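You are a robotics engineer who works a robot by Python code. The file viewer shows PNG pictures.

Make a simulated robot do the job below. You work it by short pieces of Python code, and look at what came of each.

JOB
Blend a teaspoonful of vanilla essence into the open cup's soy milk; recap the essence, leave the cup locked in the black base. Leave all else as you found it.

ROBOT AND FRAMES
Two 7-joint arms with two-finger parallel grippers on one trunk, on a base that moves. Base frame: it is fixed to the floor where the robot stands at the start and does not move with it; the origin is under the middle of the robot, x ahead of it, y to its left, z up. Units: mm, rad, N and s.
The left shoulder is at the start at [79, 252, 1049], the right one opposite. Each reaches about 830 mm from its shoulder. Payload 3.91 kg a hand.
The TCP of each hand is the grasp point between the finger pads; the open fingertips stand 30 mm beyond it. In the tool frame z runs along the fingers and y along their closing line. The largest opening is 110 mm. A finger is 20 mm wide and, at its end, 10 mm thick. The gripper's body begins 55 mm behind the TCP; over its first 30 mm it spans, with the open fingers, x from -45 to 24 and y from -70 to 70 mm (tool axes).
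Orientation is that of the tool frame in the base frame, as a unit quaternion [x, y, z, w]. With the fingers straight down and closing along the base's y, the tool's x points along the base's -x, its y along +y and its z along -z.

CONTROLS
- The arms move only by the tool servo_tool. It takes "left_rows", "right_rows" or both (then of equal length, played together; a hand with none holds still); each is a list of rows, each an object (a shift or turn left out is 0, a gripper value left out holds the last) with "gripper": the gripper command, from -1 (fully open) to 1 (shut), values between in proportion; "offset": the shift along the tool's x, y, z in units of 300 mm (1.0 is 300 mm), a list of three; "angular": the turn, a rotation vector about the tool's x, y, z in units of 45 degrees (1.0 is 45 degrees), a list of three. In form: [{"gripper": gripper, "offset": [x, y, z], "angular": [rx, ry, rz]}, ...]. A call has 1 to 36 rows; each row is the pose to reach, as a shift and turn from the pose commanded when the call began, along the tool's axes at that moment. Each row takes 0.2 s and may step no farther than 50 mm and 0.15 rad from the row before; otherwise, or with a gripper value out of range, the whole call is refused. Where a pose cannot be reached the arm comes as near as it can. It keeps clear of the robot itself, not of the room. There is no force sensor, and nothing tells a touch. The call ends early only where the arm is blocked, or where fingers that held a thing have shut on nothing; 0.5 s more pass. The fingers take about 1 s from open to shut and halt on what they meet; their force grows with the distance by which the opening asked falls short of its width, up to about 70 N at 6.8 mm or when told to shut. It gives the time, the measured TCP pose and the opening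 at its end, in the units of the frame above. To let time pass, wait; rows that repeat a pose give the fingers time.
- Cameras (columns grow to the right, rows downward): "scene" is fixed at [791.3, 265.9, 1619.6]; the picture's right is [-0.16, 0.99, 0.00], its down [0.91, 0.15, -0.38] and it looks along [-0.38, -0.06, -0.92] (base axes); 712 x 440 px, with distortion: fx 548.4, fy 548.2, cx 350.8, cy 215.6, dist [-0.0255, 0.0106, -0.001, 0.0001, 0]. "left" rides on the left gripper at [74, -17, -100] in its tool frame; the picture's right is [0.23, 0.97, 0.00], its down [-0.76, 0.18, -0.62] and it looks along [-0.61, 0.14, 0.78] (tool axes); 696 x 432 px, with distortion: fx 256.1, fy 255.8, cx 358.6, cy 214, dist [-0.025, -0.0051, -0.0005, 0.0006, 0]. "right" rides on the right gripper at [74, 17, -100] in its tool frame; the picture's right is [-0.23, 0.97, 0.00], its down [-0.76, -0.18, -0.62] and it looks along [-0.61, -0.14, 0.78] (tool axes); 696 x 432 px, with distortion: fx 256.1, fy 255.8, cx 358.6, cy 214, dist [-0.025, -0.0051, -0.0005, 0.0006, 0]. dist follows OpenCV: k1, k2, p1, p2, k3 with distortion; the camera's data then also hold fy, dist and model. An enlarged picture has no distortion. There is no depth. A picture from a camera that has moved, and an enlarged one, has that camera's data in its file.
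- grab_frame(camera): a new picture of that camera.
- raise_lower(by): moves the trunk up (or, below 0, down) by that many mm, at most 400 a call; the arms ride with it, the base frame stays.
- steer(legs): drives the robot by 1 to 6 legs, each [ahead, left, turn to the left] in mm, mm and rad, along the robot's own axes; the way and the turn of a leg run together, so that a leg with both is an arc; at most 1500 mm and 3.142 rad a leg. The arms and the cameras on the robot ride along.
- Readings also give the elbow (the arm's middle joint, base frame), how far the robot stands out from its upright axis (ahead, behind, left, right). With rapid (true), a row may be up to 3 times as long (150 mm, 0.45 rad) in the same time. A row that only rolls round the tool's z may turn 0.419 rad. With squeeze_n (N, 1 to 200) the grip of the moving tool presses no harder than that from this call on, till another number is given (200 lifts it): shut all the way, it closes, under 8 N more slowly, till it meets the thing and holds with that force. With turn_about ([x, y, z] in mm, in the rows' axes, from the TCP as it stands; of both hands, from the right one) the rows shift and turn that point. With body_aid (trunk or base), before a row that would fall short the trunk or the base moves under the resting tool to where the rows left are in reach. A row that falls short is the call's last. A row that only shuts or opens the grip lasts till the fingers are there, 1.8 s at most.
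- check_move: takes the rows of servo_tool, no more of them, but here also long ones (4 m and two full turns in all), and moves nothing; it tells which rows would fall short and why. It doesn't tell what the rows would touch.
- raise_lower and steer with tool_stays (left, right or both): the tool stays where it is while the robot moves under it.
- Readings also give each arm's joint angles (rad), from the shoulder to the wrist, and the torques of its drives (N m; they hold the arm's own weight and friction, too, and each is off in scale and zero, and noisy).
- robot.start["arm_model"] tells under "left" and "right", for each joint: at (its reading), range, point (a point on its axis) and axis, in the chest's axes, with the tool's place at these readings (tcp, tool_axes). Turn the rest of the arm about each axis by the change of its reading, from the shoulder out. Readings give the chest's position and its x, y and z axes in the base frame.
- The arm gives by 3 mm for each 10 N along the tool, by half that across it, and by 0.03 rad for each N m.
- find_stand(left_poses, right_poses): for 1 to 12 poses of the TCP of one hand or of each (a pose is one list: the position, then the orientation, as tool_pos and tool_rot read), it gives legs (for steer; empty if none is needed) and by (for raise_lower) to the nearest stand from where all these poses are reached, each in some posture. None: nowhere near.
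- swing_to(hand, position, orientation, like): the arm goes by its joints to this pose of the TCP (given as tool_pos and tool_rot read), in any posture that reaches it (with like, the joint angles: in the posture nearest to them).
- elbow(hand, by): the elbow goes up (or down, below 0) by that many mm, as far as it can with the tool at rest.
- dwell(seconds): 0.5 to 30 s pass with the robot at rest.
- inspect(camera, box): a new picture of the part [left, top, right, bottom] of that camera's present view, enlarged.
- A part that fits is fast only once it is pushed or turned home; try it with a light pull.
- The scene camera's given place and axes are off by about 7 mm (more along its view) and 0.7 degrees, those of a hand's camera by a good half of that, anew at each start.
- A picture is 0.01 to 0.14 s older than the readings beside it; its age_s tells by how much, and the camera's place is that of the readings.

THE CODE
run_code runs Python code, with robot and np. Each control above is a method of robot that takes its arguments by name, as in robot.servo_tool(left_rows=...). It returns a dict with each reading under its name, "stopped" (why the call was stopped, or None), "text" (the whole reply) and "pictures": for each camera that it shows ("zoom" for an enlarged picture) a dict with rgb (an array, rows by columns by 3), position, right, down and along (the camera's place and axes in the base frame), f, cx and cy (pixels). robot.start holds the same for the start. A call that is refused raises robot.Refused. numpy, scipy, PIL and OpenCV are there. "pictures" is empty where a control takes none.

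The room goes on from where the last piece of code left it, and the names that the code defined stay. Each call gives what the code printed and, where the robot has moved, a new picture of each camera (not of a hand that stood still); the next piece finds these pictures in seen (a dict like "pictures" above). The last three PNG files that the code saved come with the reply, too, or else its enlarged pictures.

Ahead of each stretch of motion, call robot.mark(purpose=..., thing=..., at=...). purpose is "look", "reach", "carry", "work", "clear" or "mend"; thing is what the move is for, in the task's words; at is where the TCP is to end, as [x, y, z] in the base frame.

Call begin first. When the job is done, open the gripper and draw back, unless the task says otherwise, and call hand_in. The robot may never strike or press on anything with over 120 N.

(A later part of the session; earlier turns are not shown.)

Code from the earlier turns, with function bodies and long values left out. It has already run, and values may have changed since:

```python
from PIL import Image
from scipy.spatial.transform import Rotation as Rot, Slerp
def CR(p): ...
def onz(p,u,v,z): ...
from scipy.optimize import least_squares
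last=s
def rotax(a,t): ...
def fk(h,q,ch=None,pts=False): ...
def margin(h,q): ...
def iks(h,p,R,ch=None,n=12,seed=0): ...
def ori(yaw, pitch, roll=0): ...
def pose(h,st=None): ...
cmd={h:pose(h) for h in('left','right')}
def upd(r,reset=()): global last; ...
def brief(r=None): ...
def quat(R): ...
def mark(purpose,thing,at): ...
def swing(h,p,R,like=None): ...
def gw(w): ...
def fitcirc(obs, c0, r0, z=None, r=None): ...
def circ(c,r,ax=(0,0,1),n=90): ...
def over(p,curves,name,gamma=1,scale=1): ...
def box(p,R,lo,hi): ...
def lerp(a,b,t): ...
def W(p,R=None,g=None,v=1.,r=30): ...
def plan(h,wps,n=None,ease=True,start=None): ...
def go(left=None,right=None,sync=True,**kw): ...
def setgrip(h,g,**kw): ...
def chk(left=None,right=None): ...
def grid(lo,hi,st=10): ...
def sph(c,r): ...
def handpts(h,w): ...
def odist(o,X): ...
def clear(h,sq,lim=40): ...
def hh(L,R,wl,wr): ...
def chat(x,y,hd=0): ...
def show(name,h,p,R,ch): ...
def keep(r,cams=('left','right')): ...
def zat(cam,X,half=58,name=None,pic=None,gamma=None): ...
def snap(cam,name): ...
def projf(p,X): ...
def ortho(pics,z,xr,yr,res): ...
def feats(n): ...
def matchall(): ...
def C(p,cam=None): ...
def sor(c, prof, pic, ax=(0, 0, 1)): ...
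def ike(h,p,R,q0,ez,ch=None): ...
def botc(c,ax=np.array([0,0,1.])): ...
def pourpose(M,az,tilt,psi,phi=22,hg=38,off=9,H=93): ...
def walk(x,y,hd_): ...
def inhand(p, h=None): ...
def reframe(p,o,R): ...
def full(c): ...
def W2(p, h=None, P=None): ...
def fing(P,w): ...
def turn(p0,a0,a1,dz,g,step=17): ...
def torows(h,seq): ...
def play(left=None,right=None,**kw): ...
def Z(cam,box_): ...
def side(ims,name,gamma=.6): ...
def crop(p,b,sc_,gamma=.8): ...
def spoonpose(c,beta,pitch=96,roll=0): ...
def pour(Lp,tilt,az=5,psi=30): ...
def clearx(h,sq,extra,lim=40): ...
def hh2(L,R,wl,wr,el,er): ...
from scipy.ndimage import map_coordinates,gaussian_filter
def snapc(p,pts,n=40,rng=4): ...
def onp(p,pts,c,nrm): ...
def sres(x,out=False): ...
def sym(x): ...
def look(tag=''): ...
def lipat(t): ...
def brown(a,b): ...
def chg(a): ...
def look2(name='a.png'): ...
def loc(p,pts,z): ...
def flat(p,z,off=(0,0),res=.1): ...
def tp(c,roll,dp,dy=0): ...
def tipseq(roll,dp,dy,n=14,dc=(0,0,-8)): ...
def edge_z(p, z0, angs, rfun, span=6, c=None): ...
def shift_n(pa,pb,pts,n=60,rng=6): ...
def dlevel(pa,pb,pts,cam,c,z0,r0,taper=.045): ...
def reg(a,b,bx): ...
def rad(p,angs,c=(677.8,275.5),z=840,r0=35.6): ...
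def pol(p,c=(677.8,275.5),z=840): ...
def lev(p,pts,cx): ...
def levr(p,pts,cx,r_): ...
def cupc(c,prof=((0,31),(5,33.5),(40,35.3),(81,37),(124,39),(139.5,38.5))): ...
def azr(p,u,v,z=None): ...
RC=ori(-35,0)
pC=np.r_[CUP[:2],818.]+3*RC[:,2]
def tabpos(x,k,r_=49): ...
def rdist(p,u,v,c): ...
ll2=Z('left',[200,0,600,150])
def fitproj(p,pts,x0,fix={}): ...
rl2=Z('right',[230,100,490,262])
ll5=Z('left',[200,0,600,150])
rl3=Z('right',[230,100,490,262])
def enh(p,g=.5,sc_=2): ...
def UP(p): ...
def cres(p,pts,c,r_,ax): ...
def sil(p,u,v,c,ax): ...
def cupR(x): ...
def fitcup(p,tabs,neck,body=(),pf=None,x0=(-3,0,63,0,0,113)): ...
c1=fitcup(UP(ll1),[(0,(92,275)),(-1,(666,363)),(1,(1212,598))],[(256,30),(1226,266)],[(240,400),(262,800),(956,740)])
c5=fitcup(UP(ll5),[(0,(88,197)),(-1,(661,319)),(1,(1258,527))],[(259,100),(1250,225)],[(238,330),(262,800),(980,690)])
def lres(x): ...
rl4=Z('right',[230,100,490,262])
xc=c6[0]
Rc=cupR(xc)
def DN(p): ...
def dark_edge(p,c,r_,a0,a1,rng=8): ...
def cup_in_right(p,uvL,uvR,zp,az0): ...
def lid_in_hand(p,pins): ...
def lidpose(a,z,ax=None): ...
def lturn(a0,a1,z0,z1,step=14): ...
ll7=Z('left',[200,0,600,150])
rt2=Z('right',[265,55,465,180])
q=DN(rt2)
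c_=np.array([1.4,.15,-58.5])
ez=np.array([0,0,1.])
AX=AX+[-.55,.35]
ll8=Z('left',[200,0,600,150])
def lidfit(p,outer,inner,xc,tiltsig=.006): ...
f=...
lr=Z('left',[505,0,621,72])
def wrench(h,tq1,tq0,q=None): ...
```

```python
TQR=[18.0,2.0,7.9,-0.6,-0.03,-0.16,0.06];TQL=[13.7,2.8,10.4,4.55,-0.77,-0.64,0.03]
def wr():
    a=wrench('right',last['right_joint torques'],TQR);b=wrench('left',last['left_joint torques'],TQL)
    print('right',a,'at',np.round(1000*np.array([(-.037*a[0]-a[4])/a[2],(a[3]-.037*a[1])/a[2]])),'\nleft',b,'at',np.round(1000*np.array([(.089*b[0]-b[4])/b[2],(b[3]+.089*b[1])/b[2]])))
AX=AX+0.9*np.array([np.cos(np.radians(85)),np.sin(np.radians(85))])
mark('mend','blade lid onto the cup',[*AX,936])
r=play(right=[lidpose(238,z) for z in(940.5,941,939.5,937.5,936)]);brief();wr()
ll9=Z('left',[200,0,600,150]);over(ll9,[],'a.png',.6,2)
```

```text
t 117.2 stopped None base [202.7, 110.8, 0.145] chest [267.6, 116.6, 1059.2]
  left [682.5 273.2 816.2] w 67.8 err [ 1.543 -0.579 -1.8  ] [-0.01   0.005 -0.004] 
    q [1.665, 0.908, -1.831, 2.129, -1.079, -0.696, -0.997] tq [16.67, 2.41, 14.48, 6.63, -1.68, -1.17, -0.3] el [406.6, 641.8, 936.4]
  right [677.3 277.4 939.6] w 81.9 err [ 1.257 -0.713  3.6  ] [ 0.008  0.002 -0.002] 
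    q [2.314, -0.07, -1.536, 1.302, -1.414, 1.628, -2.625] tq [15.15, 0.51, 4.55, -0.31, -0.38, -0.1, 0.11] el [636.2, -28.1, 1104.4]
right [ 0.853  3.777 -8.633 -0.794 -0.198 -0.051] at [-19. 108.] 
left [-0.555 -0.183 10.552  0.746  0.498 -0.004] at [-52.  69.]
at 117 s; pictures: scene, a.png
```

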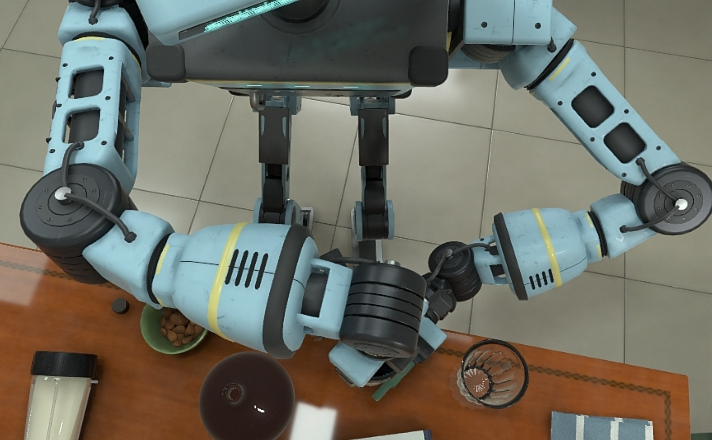

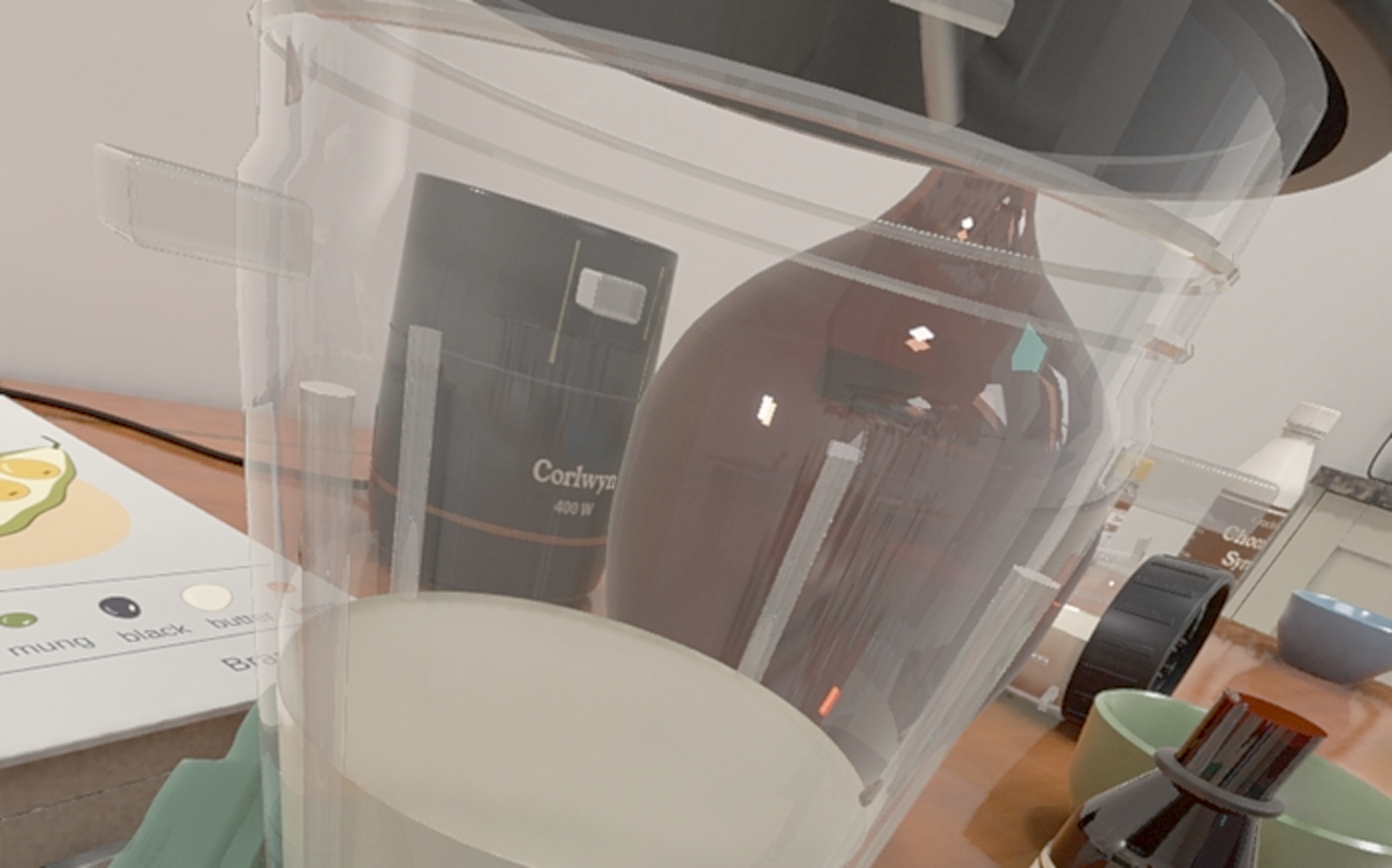

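```python
AX=AX-0.45*np.array([np.cos(np.radians(85)),np.sin(np.radians(85))])
mark('work','blade lid onto the cup',[*AX,929])
r=play(right=[lidpose(238,z) for z in(934,932,930.5,929)],left=[(pC-[0,0,d],RC,1) for d in(.7,1.4,2,2)]);brief();wr()
ll10=Z('left',[200,0,600,150]);over(ll10,[],'a.png',.6,2)
```

```text
t 118.2 stopped None base [202.7, 110.8, 0.145] chest [267.4, 116.6, 1059.2]
  left [681.4 273.9 812.4] w 67.8 err [ 0.443  0.121 -3.6  ] [-0.009  0.004 -0.002] 
    q [1.658, 0.908, -1.829, 2.122, -1.089, -0.696, -0.988] tq [18.54, 2.28, 17.53, 7.76, -2.17, -1.66, -0.31] el [409.8, 639.4, 936.9]
  right [677.2 277.5 936.8] w 81.9 err [ 1.196 -0.165  7.8  ] [ 0.02   0.002 -0.002] 
    q [2.307, -0.066, -1.538, 1.309, -1.421, 1.618, -2.623] tq [11.7, 0.92, 2.1, 0.42, -0.36, 0.14, 0.13] el [634.5, -28.0, 1103.0]
right [ -1.091  -0.716 -16.784  -0.138  -0.529  -0.079] at [-34.   7.] 
left [ 0.14   0.201 17.098  0.938  0.768 -0.136] at [-44.  56.]
at 118 s; pictures: scene, a.png
```

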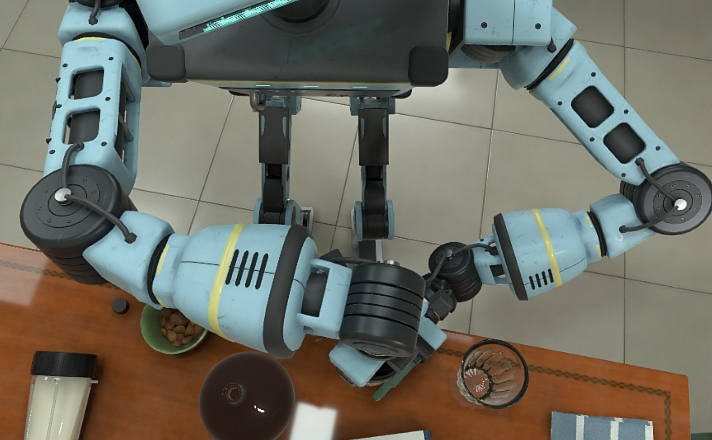

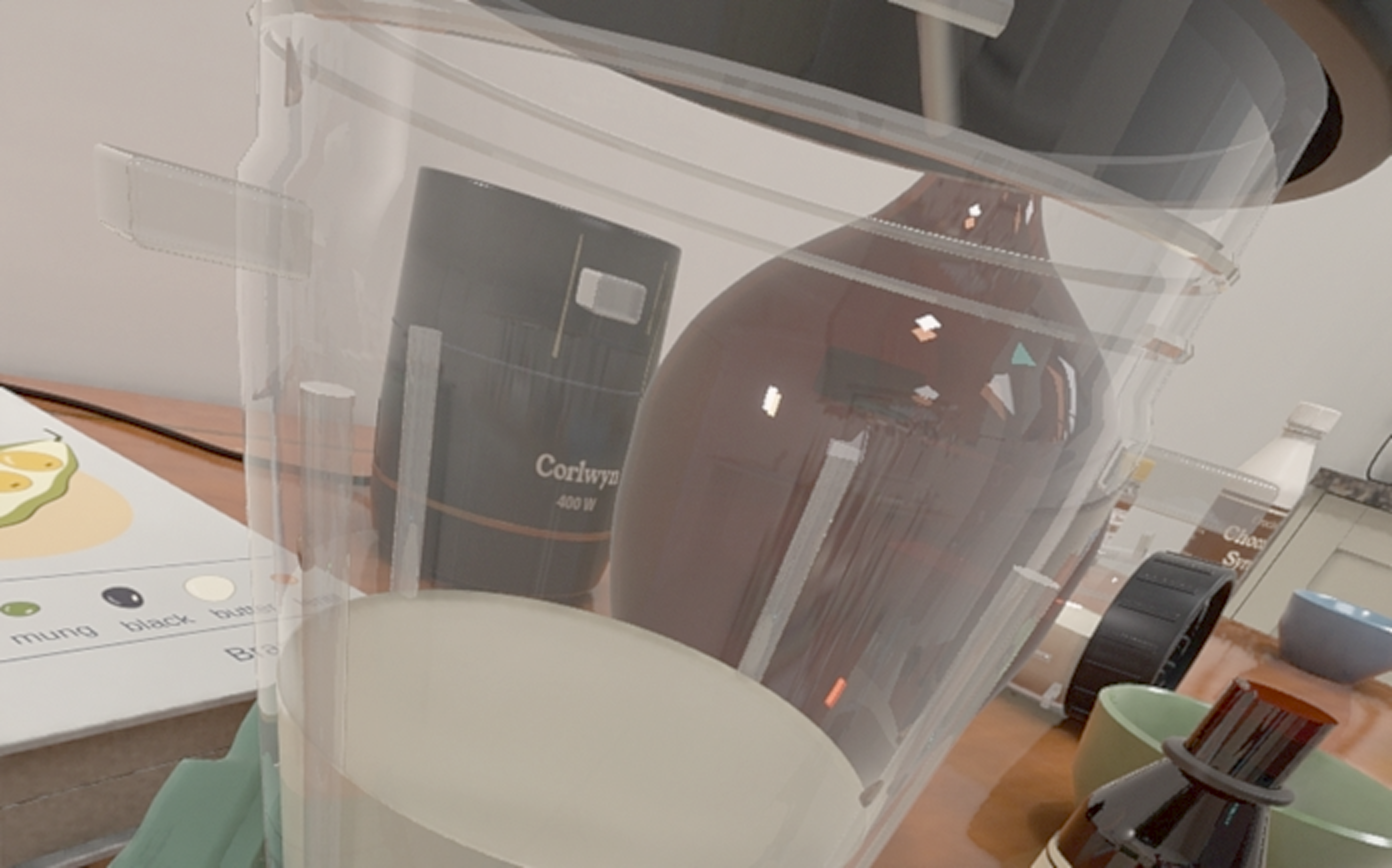

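```python
rl5=Z('right',[230,100,490,262]);rt3=Z('right',[265,55,465,180])
Image.fromarray(np.vstack([crop(x,[190,0,520,75],4,.7) for x in(rl2,rl3,rl4,rl5)])).save('a.png')
q=DN(rt3);c_=np.array([1.4,.15,-56.3])
over(q,sor(c_,[(0,39.3*1.025),(-115,31.5*1.007)],q),'b.png',.6,2)
rc_=Z('right',[300,70,420,145]);Image.fromarray(enh(rc_,.8)).save('c.png')
```

```text
at 118 s; pictures: a.png, b.png, c.png
```

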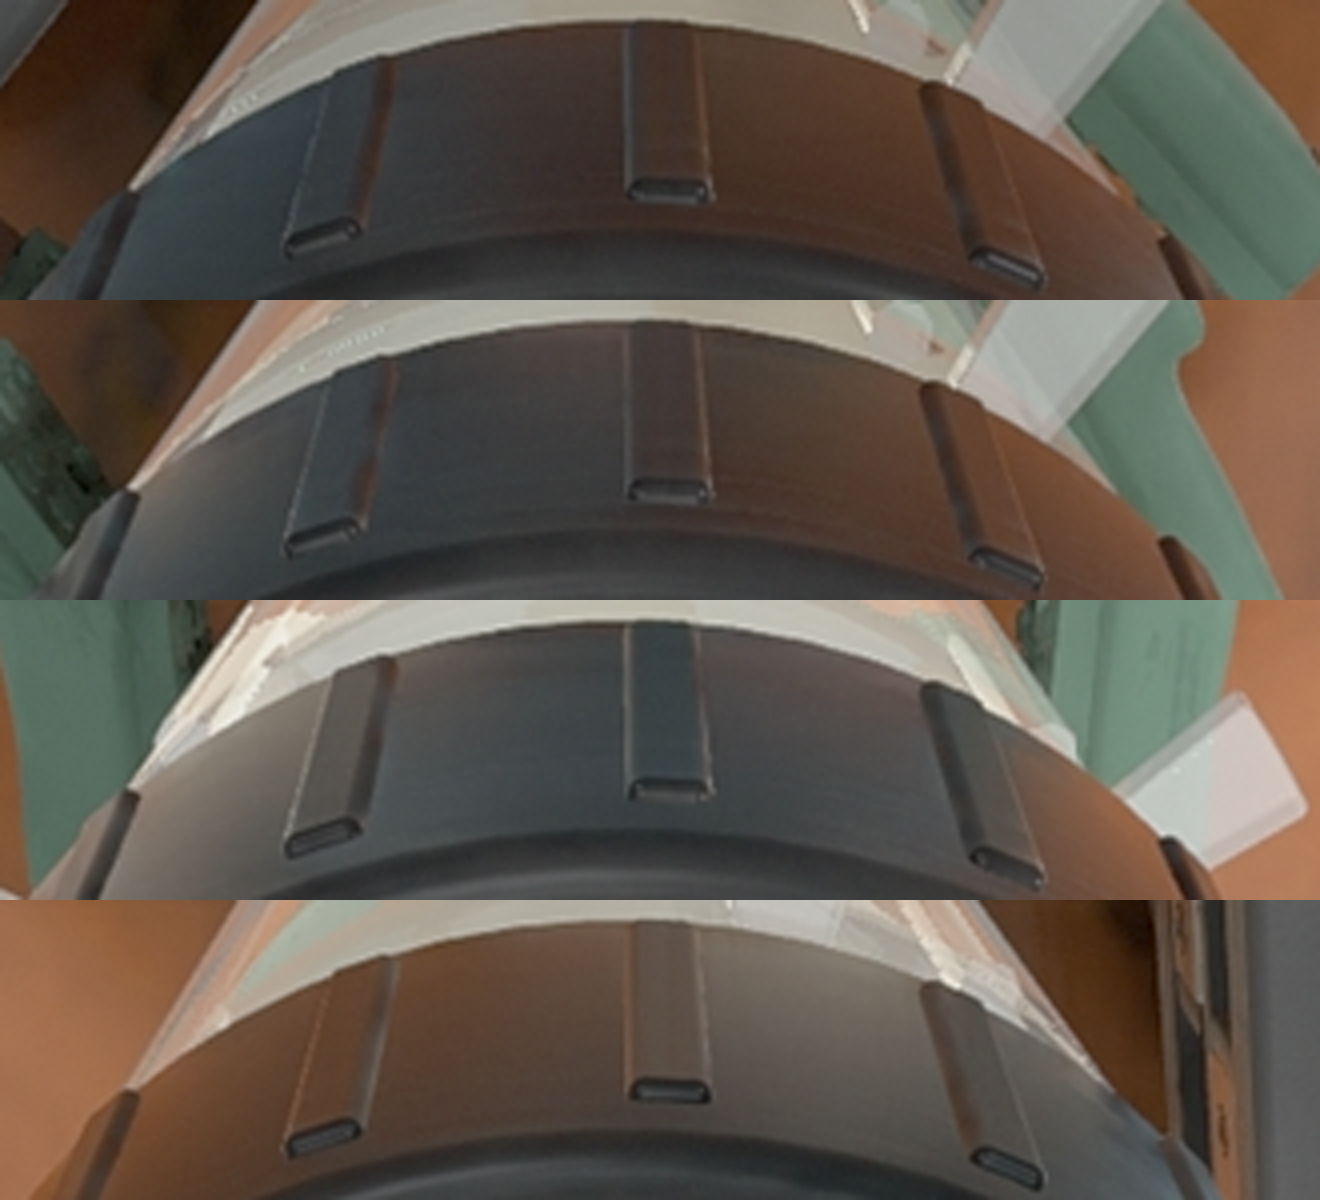

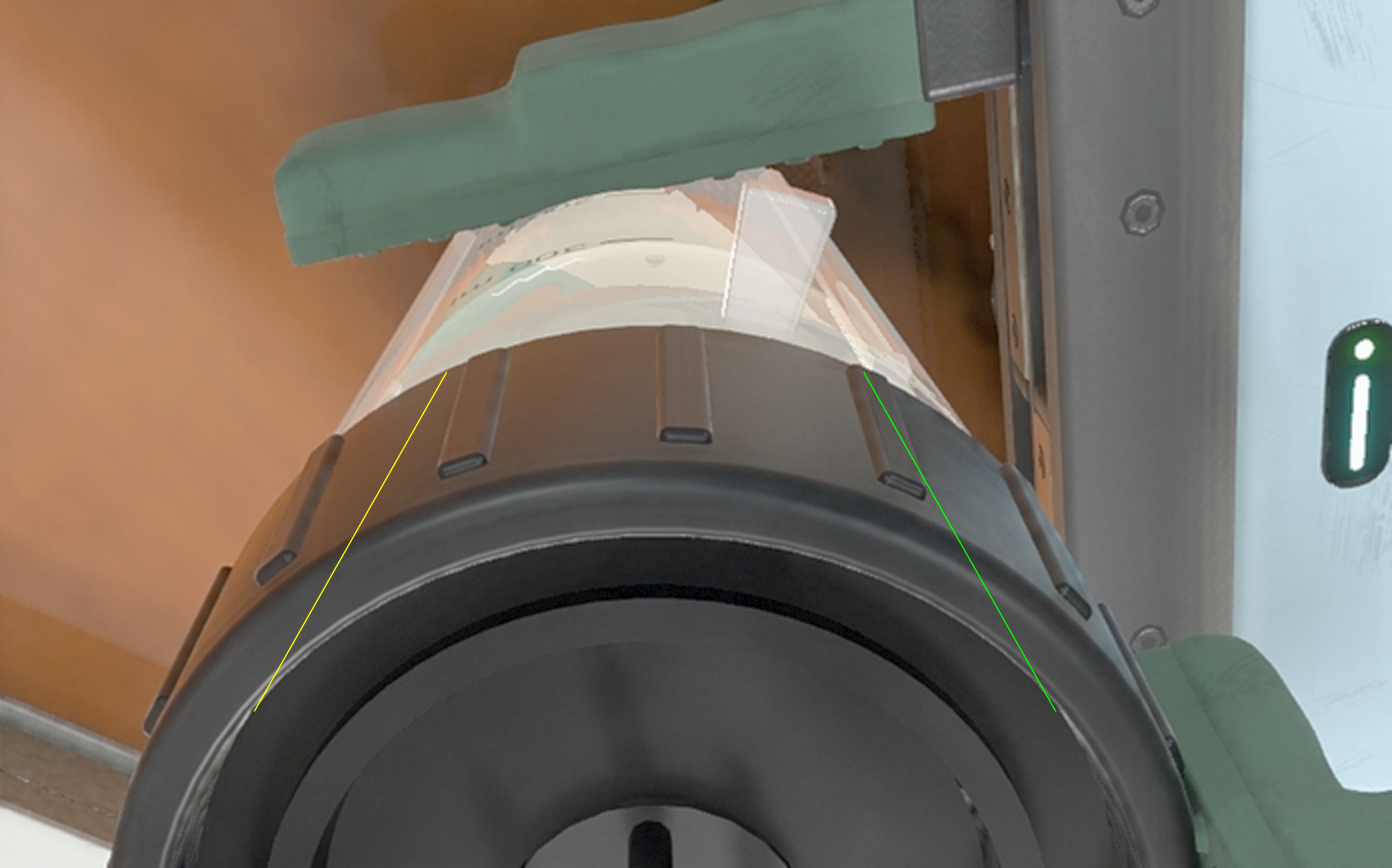

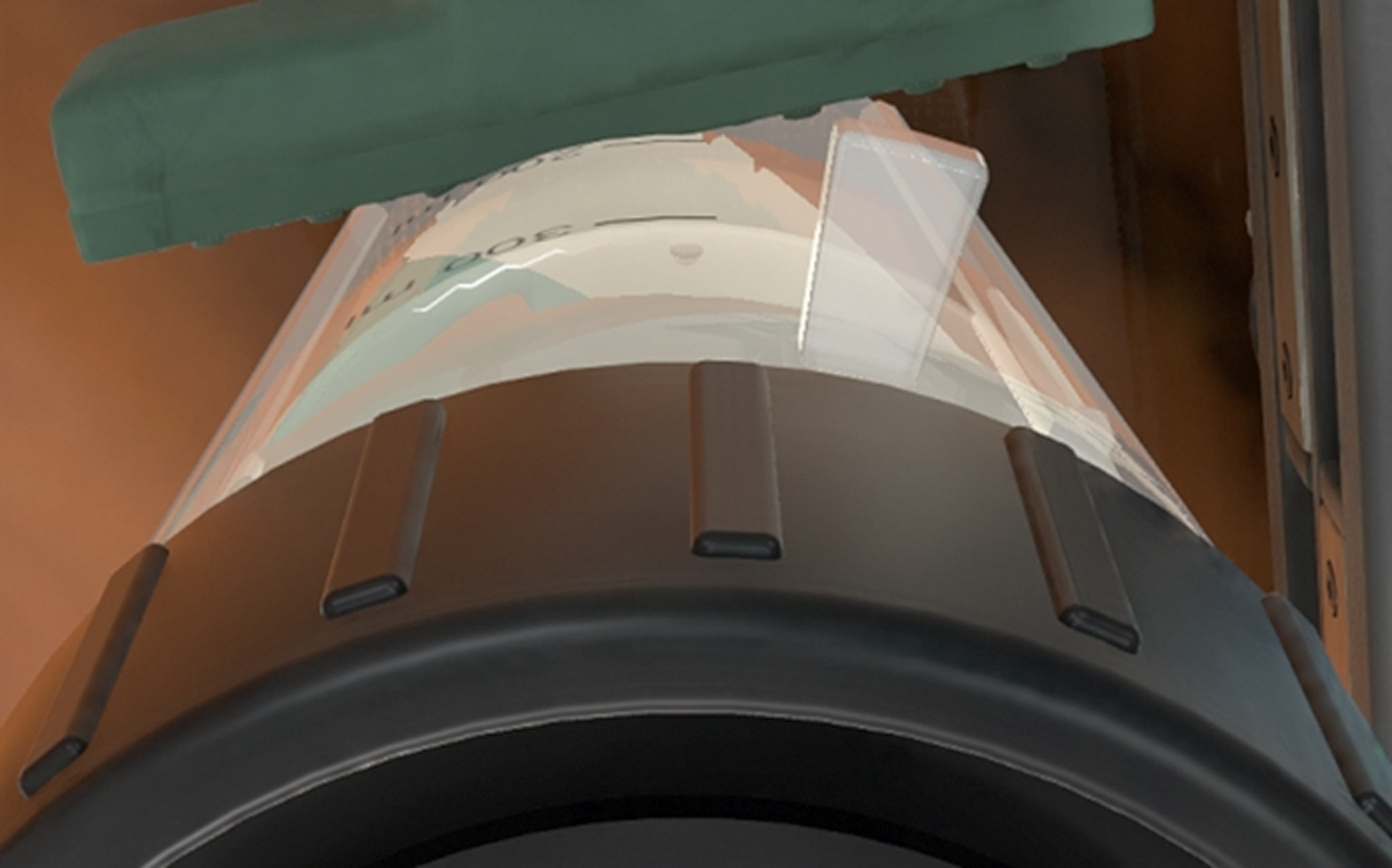

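```python
def lid_h(p=None,x=None):
    # height of the lid's lower edge over the tabs, on the far right side
    p=p or Z('left',[200,0,600,150]);x=xc if x is None else x;q=UP(p);Rc=cupR(x);im=gaussian_filter(p['rgb'].astype(float).mean(2),1);hs=np.linspace(2,28,261);o=[]
    for a in np.radians([-82,-86,-90]):
        u,v=projf(q,x[:3]+np.outer(hs,Rc[:,2])+41.3*np.array([np.cos(a),np.sin(a),0]));y=map_coordinates(im,[v,u],order=1,mode='nearest');o.append(hs[np.gradient(y).argmin()])
    return np.round(o,1),p
for p,x in((ll5,c5[0]),(ll7,xc),(ll8,xc),(ll9,xc),(ll10,xc)): print(lid_h(p,x)[0])
print('bore',sil(UP(ll8),1343/2,133/2,xc[:3],Rc[:,2]),sil(UP(ll10),1336/2,140/2,xc[:3],Rc[:,2]))
def stat(tag):
    a=wrench('right',last['right_joint torques'],TQR);p,R=pose('right');pl_,Rl_=pose('left')
    h,pic=lid_h();print(tag,'h',h,'z',p[2],pl_[2],'Fz %.1f'%a[2],'J7',last['right_joint torques'][6],'yawerr %.3f %.3f'%(Rot.from_matrix(R@cmd['right'][1].T).as_rotvec()[2],Rot.from_matrix(Rl_@cmd['left'][1].T).as_rotvec()[2]));return np.median(h),pic
mark('mend','blade lid onto the cup',[*AX,935.5])
r=play(right=[lidpose(238,z) for z in(932.5,935.5)]);h0,pic=stat('eased');YAW=238
for k in range(10):
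    YAW+=2;r=play(right=[lidpose(YAW,935.5)]);h,pic=stat(YAW)
    if h<h0-.9 or abs(last['right_joint torques'][6])>.8: break
over(pic,[],'a.png',.6,2)
```

```text
[23.4 15.8 21.3]
[23.8 16.4 15.4]
[19.9 16.4 15.4]
[19.8 16.4 15.4]
[19.2 16.4 15.4]
bore (np.float64(39.373555289640485), np.float64(20.87862095209775)) (np.float64(39.23483232849431), np.float64(20.531661199581876))
eased h [19.7 16.4 24.4] z 939.4 815.0 Fz -7.4 J7 0.09 yawerr -0.002 0.000
240 h [20.  16.4 25.3] z 938.9 814.7 Fz -6.9 J7 -0.02 yawerr -0.003 0.000
242 h [16.9 16.4 15.4] z 935.9 816.0 Fz 0.3 J7 0.1 yawerr -0.003 0.000
at 120 s; pictures: scene, right, left, a.png
```

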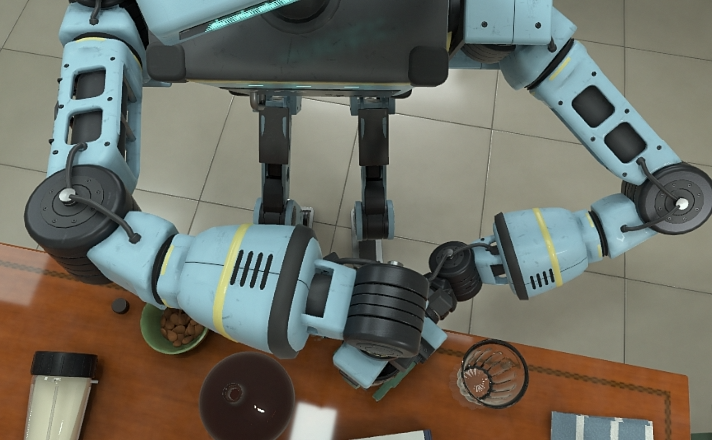

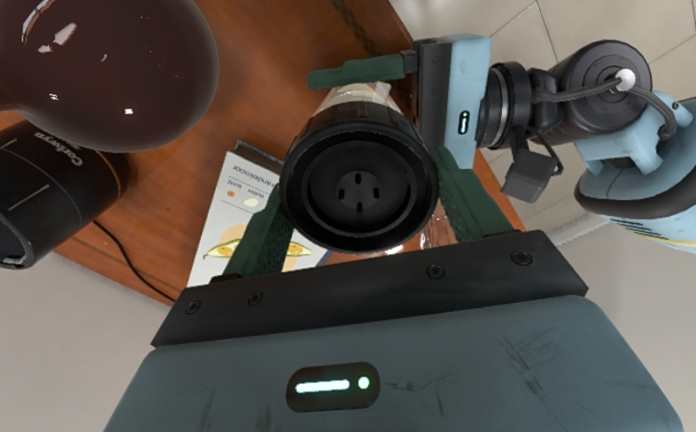

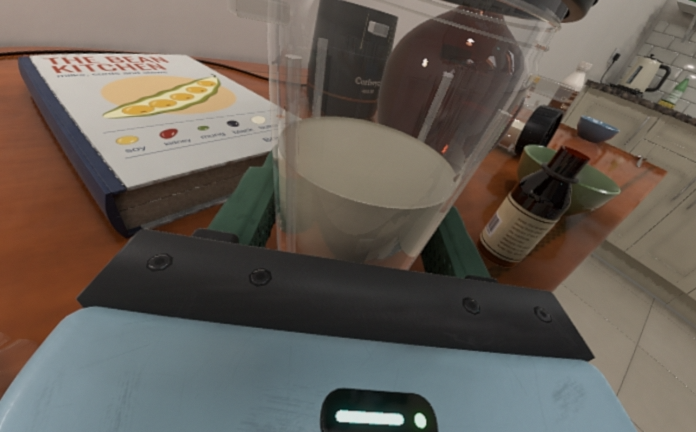

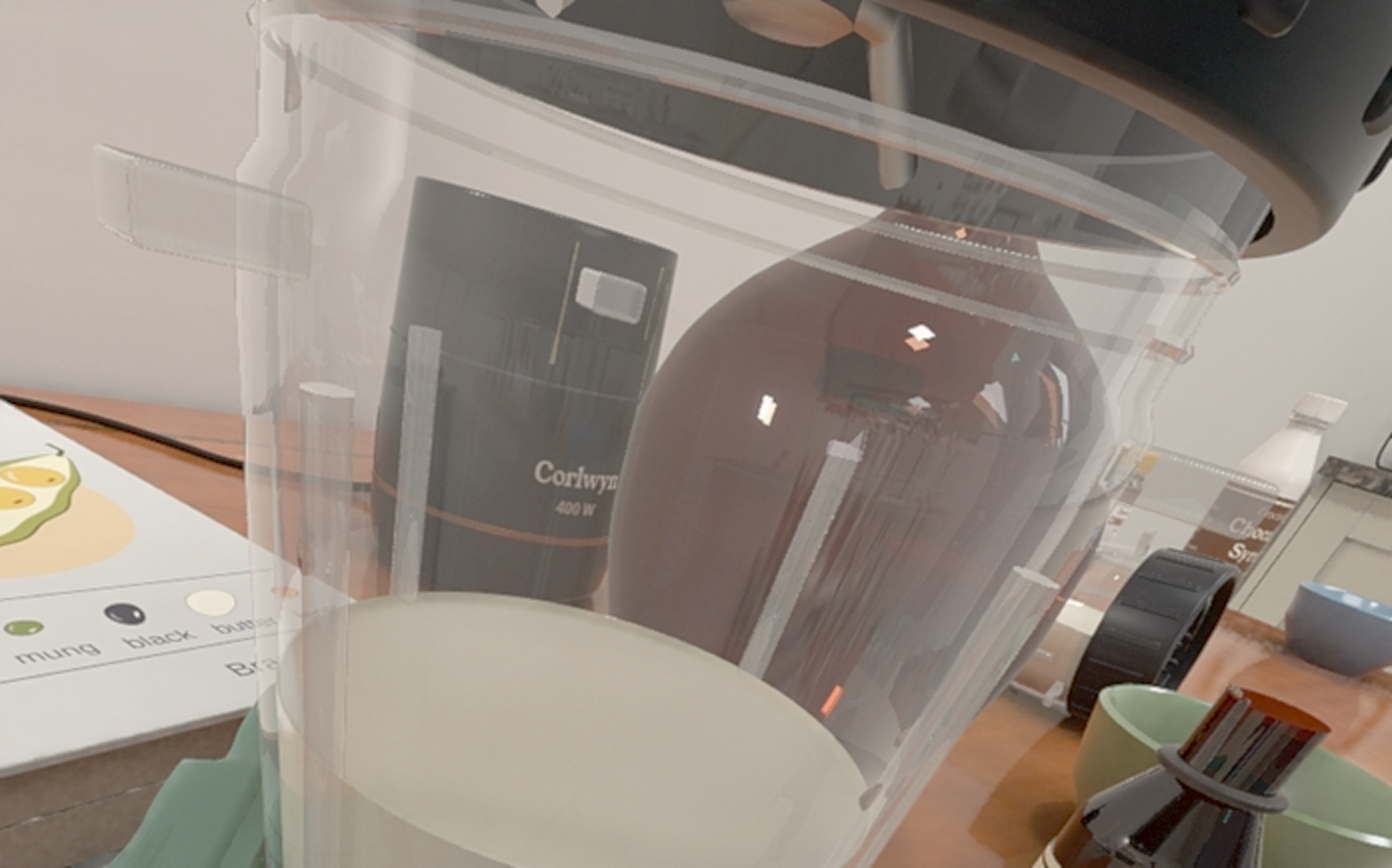

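```python
mark('work','blade lid onto the cup',[*AX,925])
r=play(right=[lidpose(242,z) for z in(934,931.5,929,926.5,925)]);brief();wr()
ll11=Z('left',[200,0,600,150]);over(ll11,[],'a.png',.6,2)
```

```text
t 121.4 stopped None base [202.7, 110.8, 0.145] chest [267.3, 116.6, 1059.2]
  left [681.2 274.  812.9] w 67.8 err [ 0.243  0.221 -3.1  ] [0.005 0.003 0.   ] 
    q [1.663, 0.908, -1.836, 2.126, -1.075, -0.698, -1.012] tq [16.29, 3.12, 14.4, 5.68, -1.13, -1.45, 0.23] el [409.9, 637.5, 934.6]
  right [676.6 277.4 930.7] w 81.9 err [ 0.686 -0.305  5.7  ] [ 0.01  -0.005 -0.003] 
    q [2.299, -0.068, -1.543, 1.314, -1.433, 1.616, -2.684] tq [12.62, 1.67, 2.93, 0.12, -0.05, 0.51, 0.03] el [635.5, -29.0, 1101.3]
right [ -0.372  -1.794 -13.406  -0.311  -0.088   0.027] at [-8. 18.] 
left [ 1.422  1.455  8.756  0.138  0.56  -0.112] at [-49.  31.]
at 121 s; pictures: scene, right, left, a.png
```

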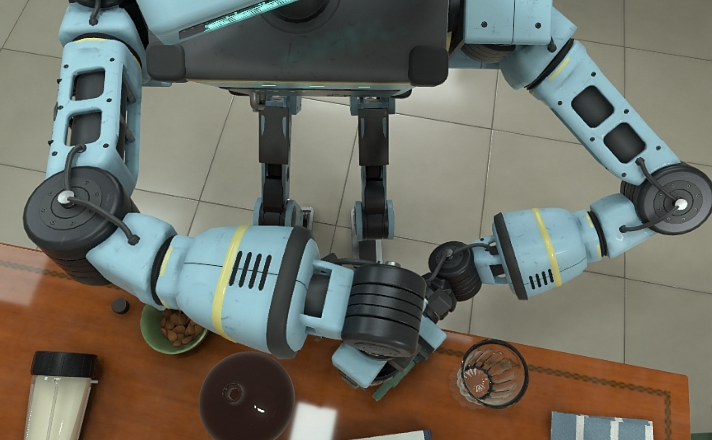

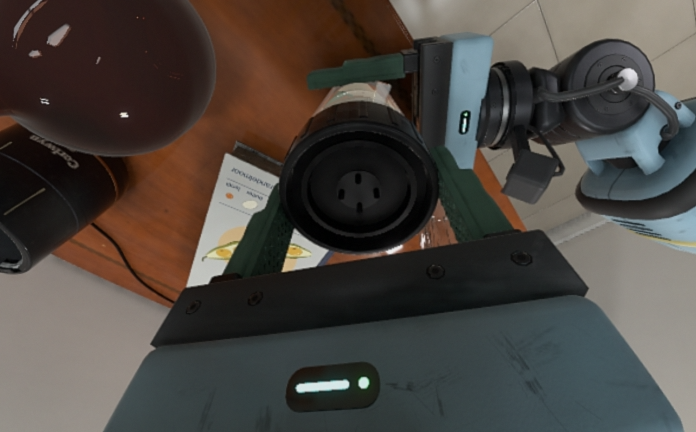

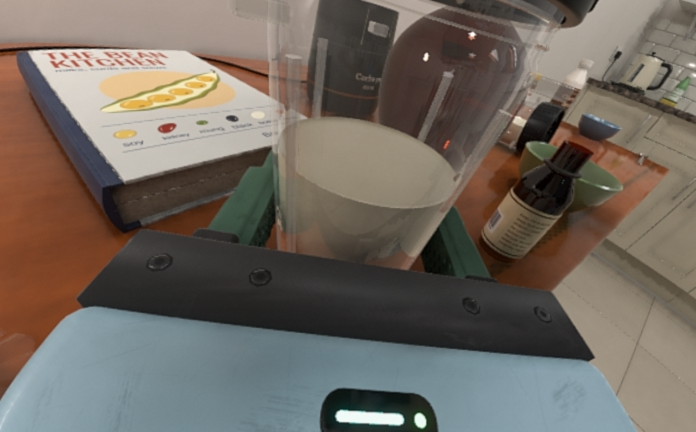

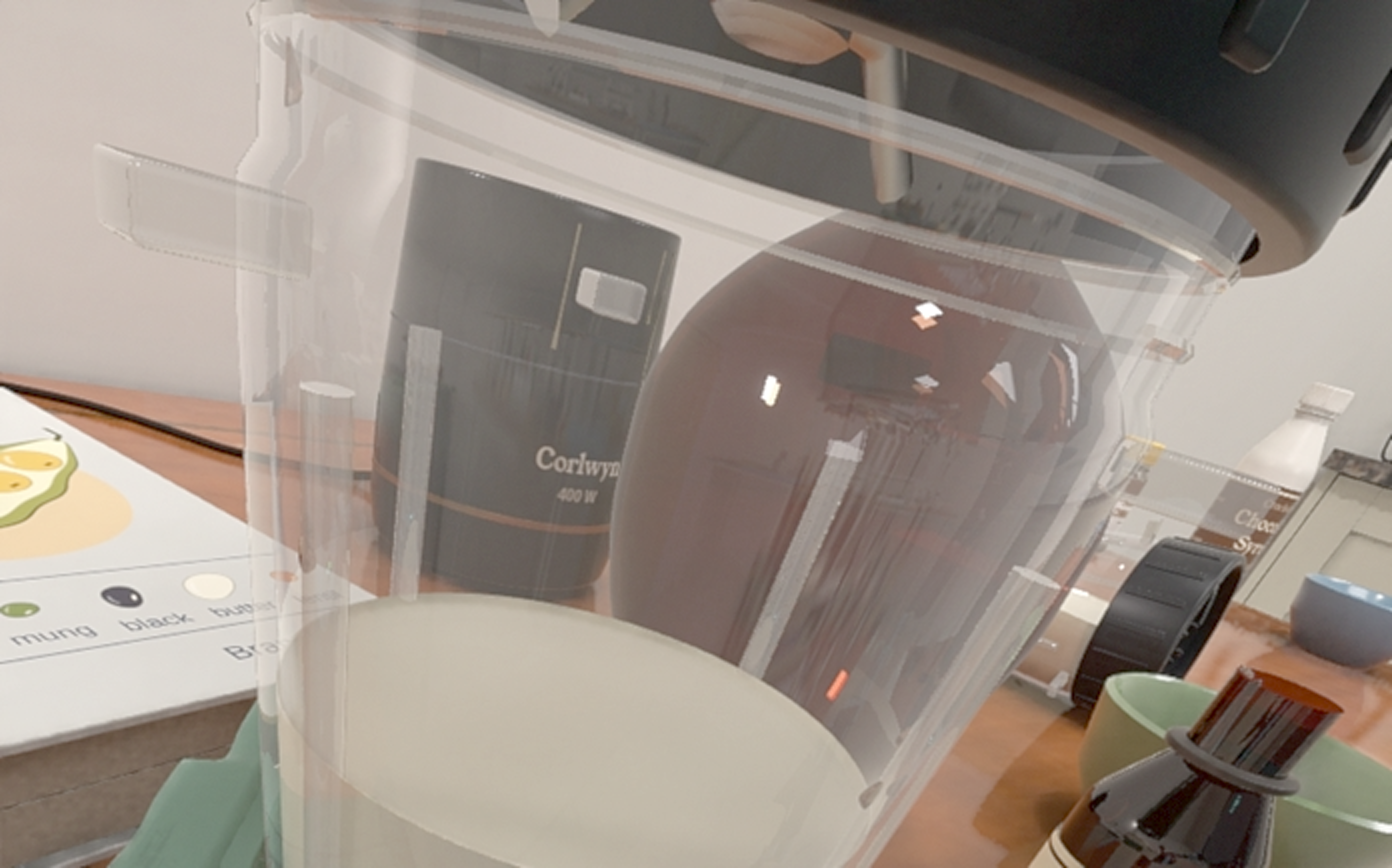

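```python
mark('work','blade lid onto the cup',[*AX,928]);YAW=242
for d in(3,4,5,6,8):
    YAW-=d;r=play(right=[lidpose(YAW,928)]);h,pic=stat(YAW)
    if abs(last['right_joint torques'][6])>.6: break
over(pic,[],'a.png',.6,2)
```

```text
239 h [10.5 10.8 14.5] z 929.6 815.7 Fz -5.1 J7 0.18 yawerr -0.003 -0.004
235 h [10.4 10.7 14.4] z 929.5 815.7 Fz -3.3 J7 0.16 yawerr -0.001 -0.004
230 h [10.3 10.6 14.3] z 930.0 815.3 Fz -2.7 J7 0.07 yawerr -0.002 -0.003
224 h [10.3 10.5 14.2] z 927.3 814.0 Fz -3.3 J7 0.16 yawerr 0.005 -0.007
216 h [10.2 10.3 14. ] z 927.0 813.9 Fz -3.9 J7 0.18 yawerr 0.004 -0.003
at 124 s; pictures: scene, right, left, a.png
```

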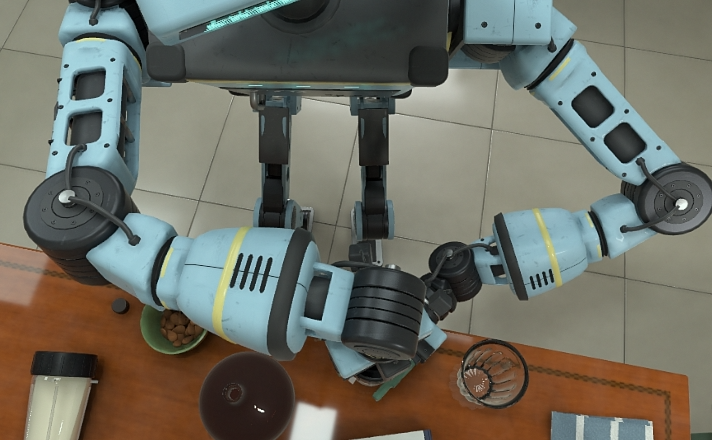

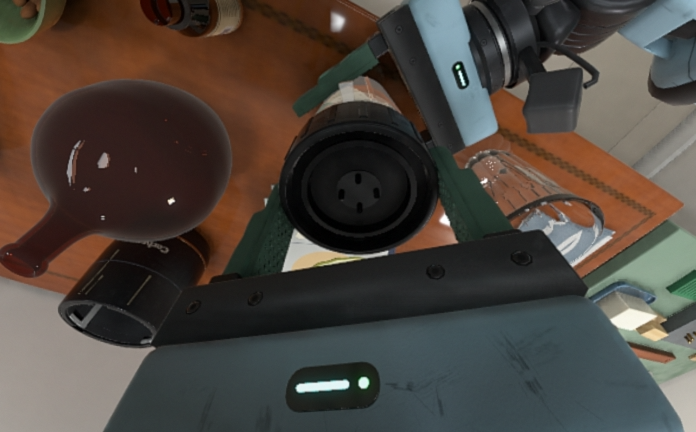

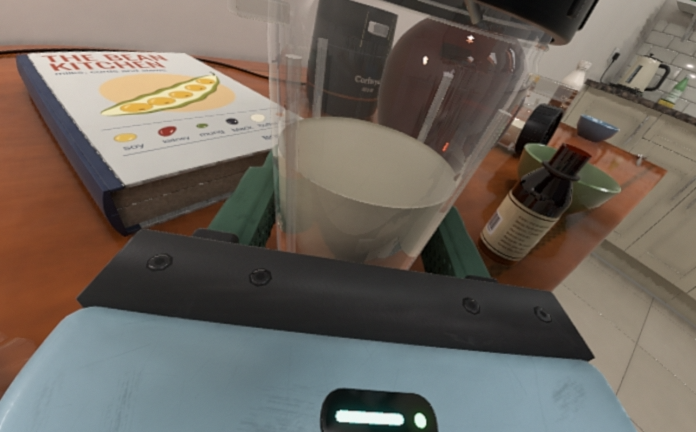

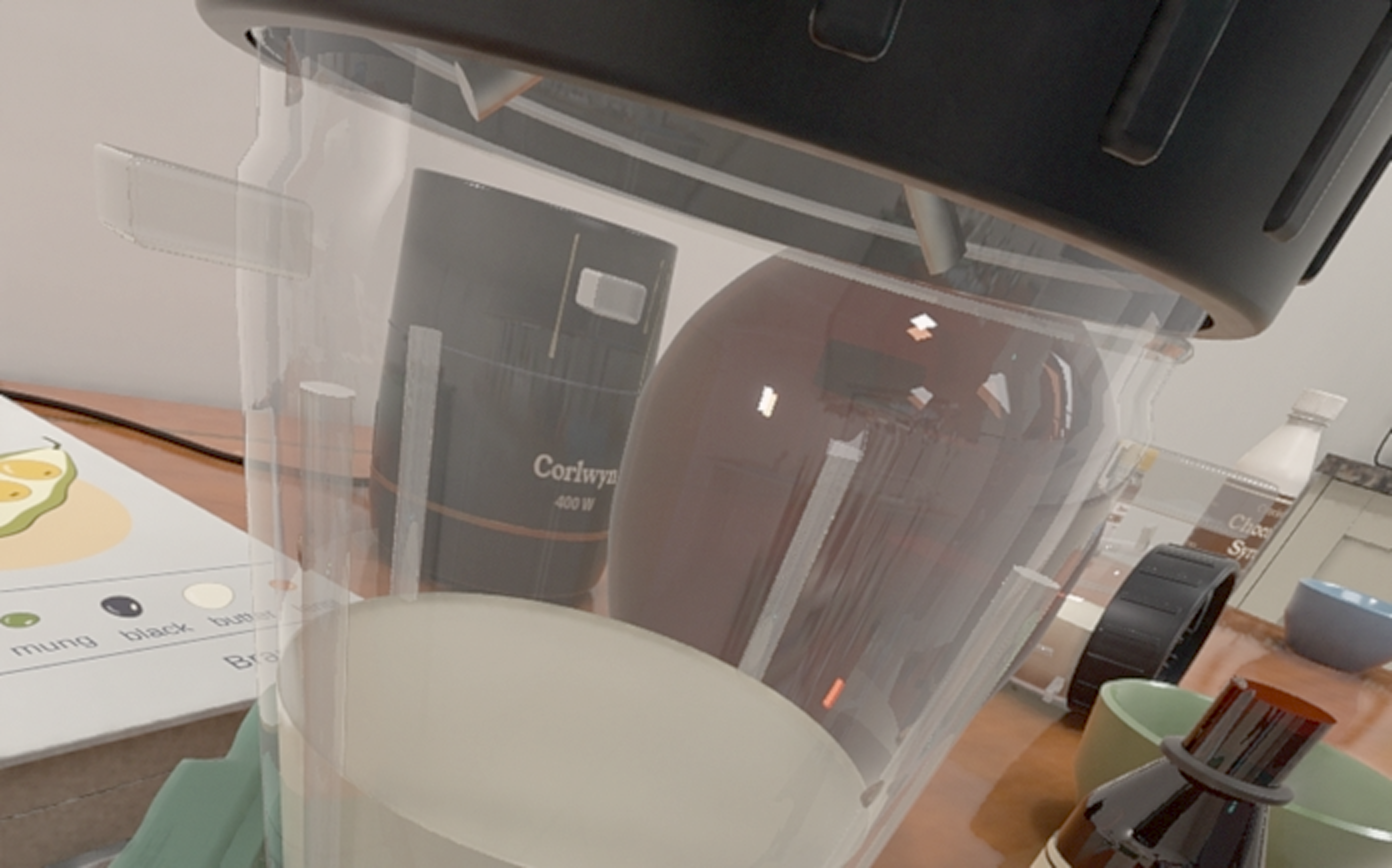

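```python
def lid_h(p=None,x=None):
    p=p or Z('left',[200,0,600,150]);x=xc if x is None else x;q=UP(p);Rc=cupR(x);im=gaussian_filter(p['rgb'].astype(float).mean(2),1);hs=np.linspace(2.8,14,225);o=[]
    for a in np.radians([112,116,120]):
        u,v=projf(q,x[:3]+np.outer(hs,Rc[:,2])+40.8*np.array([np.cos(a),np.sin(a),0]));y=map_coordinates(im,[v,u],order=1,mode='nearest');o.append(hs[np.gradient(y).argmin()])
    return np.round(o,1),p
print(lid_h(pic)[0])
zl=lambda a:927.5-(216-a)*5/360
mark('work','blade lid onto the cup',[*AX,924])
for d in(90,50):
    r=play(right=lturn(YAW,YAW-d,zl(YAW),zl(YAW-d)));YAW-=d;h,pic=stat(YAW)
    if abs(last['right_joint torques'][6])>.6: break
over(pic,[],'a.png',.6,2)
```

```text
[9.2 9.  8.6]
126 h [8.2 8.  7.8] z 927.5 814.1 Fz -3.7 J7 0.19 yawerr -0.004 -0.004
76 h [7.7 7.5 7.2] z 925.7 814.0 Fz -4.3 J7 0.17 yawerr -0.002 -0.003
at 128 s; pictures: scene, right, left, a.png
```

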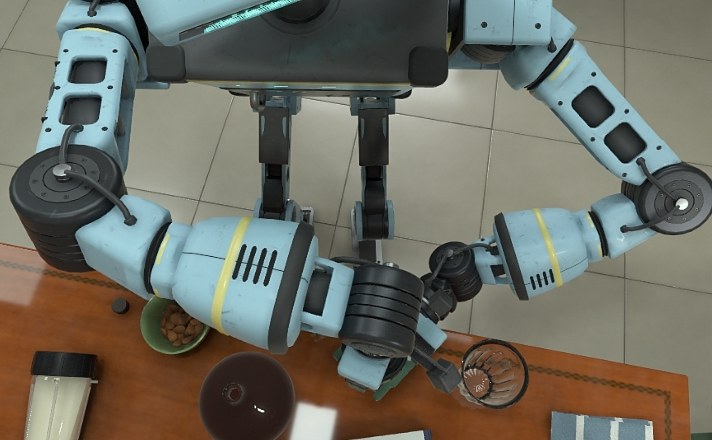

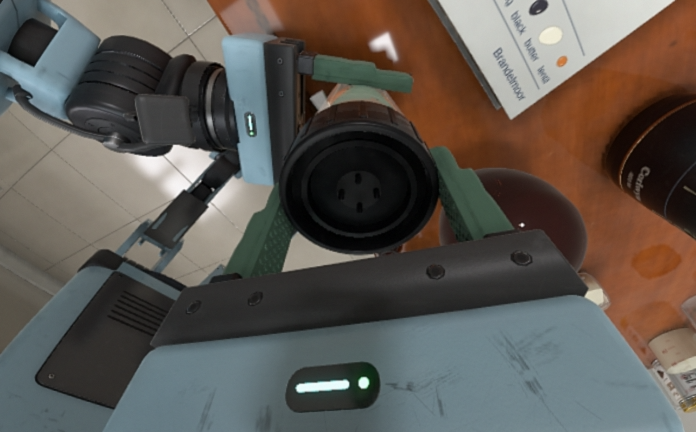

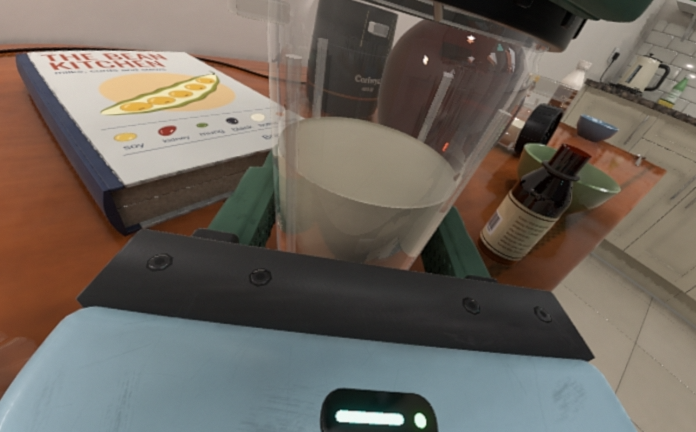

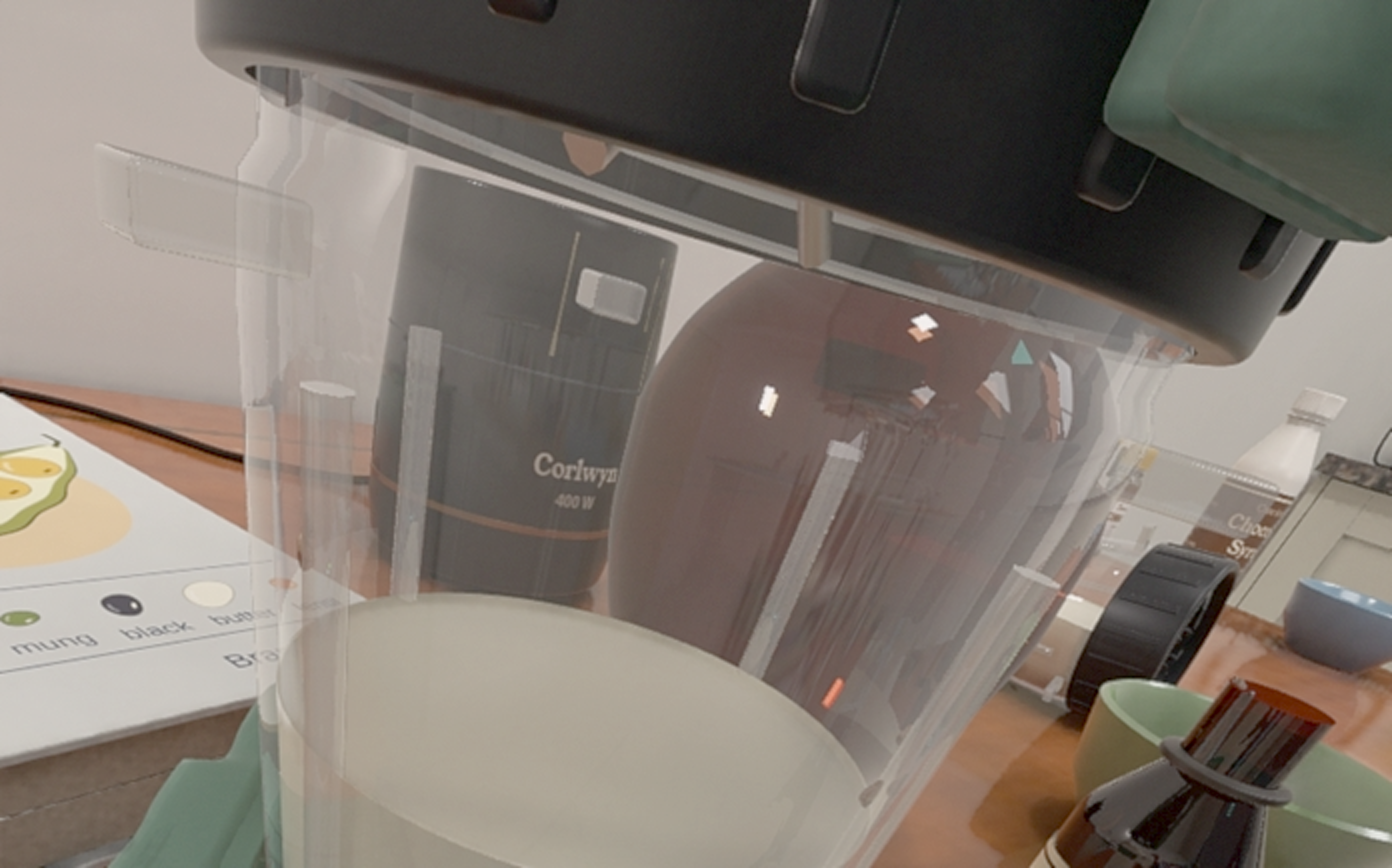

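```python
zl=lambda a:926-(76-a)*4/360
mark('work','blade lid onto the cup',[*AX,924])
for d in(60,36,30,28):
    r=play(right=lturn(YAW,YAW-d,zl(YAW),zl(YAW-d)));YAW-=d;h,pic=stat(YAW)
    if r['stopped'] or abs(last['right_joint torques'][6])>.45: break
brief();over(pic,[],'a.png',.6,2)
```

```text
16 h [7.1 6.9 6.8] z 927.0 814.1 Fz -4.3 J7 0.17 yawerr -0.005 -0.005
-20 h [6.7 6.5 6.4] z 925.8 814.4 Fz -2.7 J7 0.06 yawerr 0.003 -0.004
-50 h [6.4 6.2 6. ] z 925.5 814.5 Fz -2.2 J7 0.17 yawerr -0.001 -0.003
-78 h [10.   5.9  5.8] z 924.2 814.9 Fz -2.4 J7 0.1 yawerr -0.001 -0.004
t 132.9 stopped None base [202.7, 110.8, 0.145] chest [268.2, 116.8, 1060.5]
  left [682.  271.4 814.9] w 67.8 err [ 1.043 -2.379 -1.1  ] [ 0.003 -0.001 -0.004] 
    q [1.667, 0.909, -1.833, 2.128, -1.077, -0.693, -1.007] tq [13.75, 3.58, 11.52, 4.39, -0.81, -1.0, 0.18] el [408.2, 639.8, 937.8]
  right [675.2 277.9 924.2] w 81.9 err [ 0.249  0.163 -0.089] [ 0.003  0.003 -0.001] 
    q [2.62, -0.14, -1.983, 1.309, -0.967, 1.281, 2.77] tq [16.39, 4.42, 4.77, -3.23, -0.12, 0.38, 0.1] el [602.4, -14.7, 1188.0]
at 133 s; pictures: scene, right, left, a.png
```

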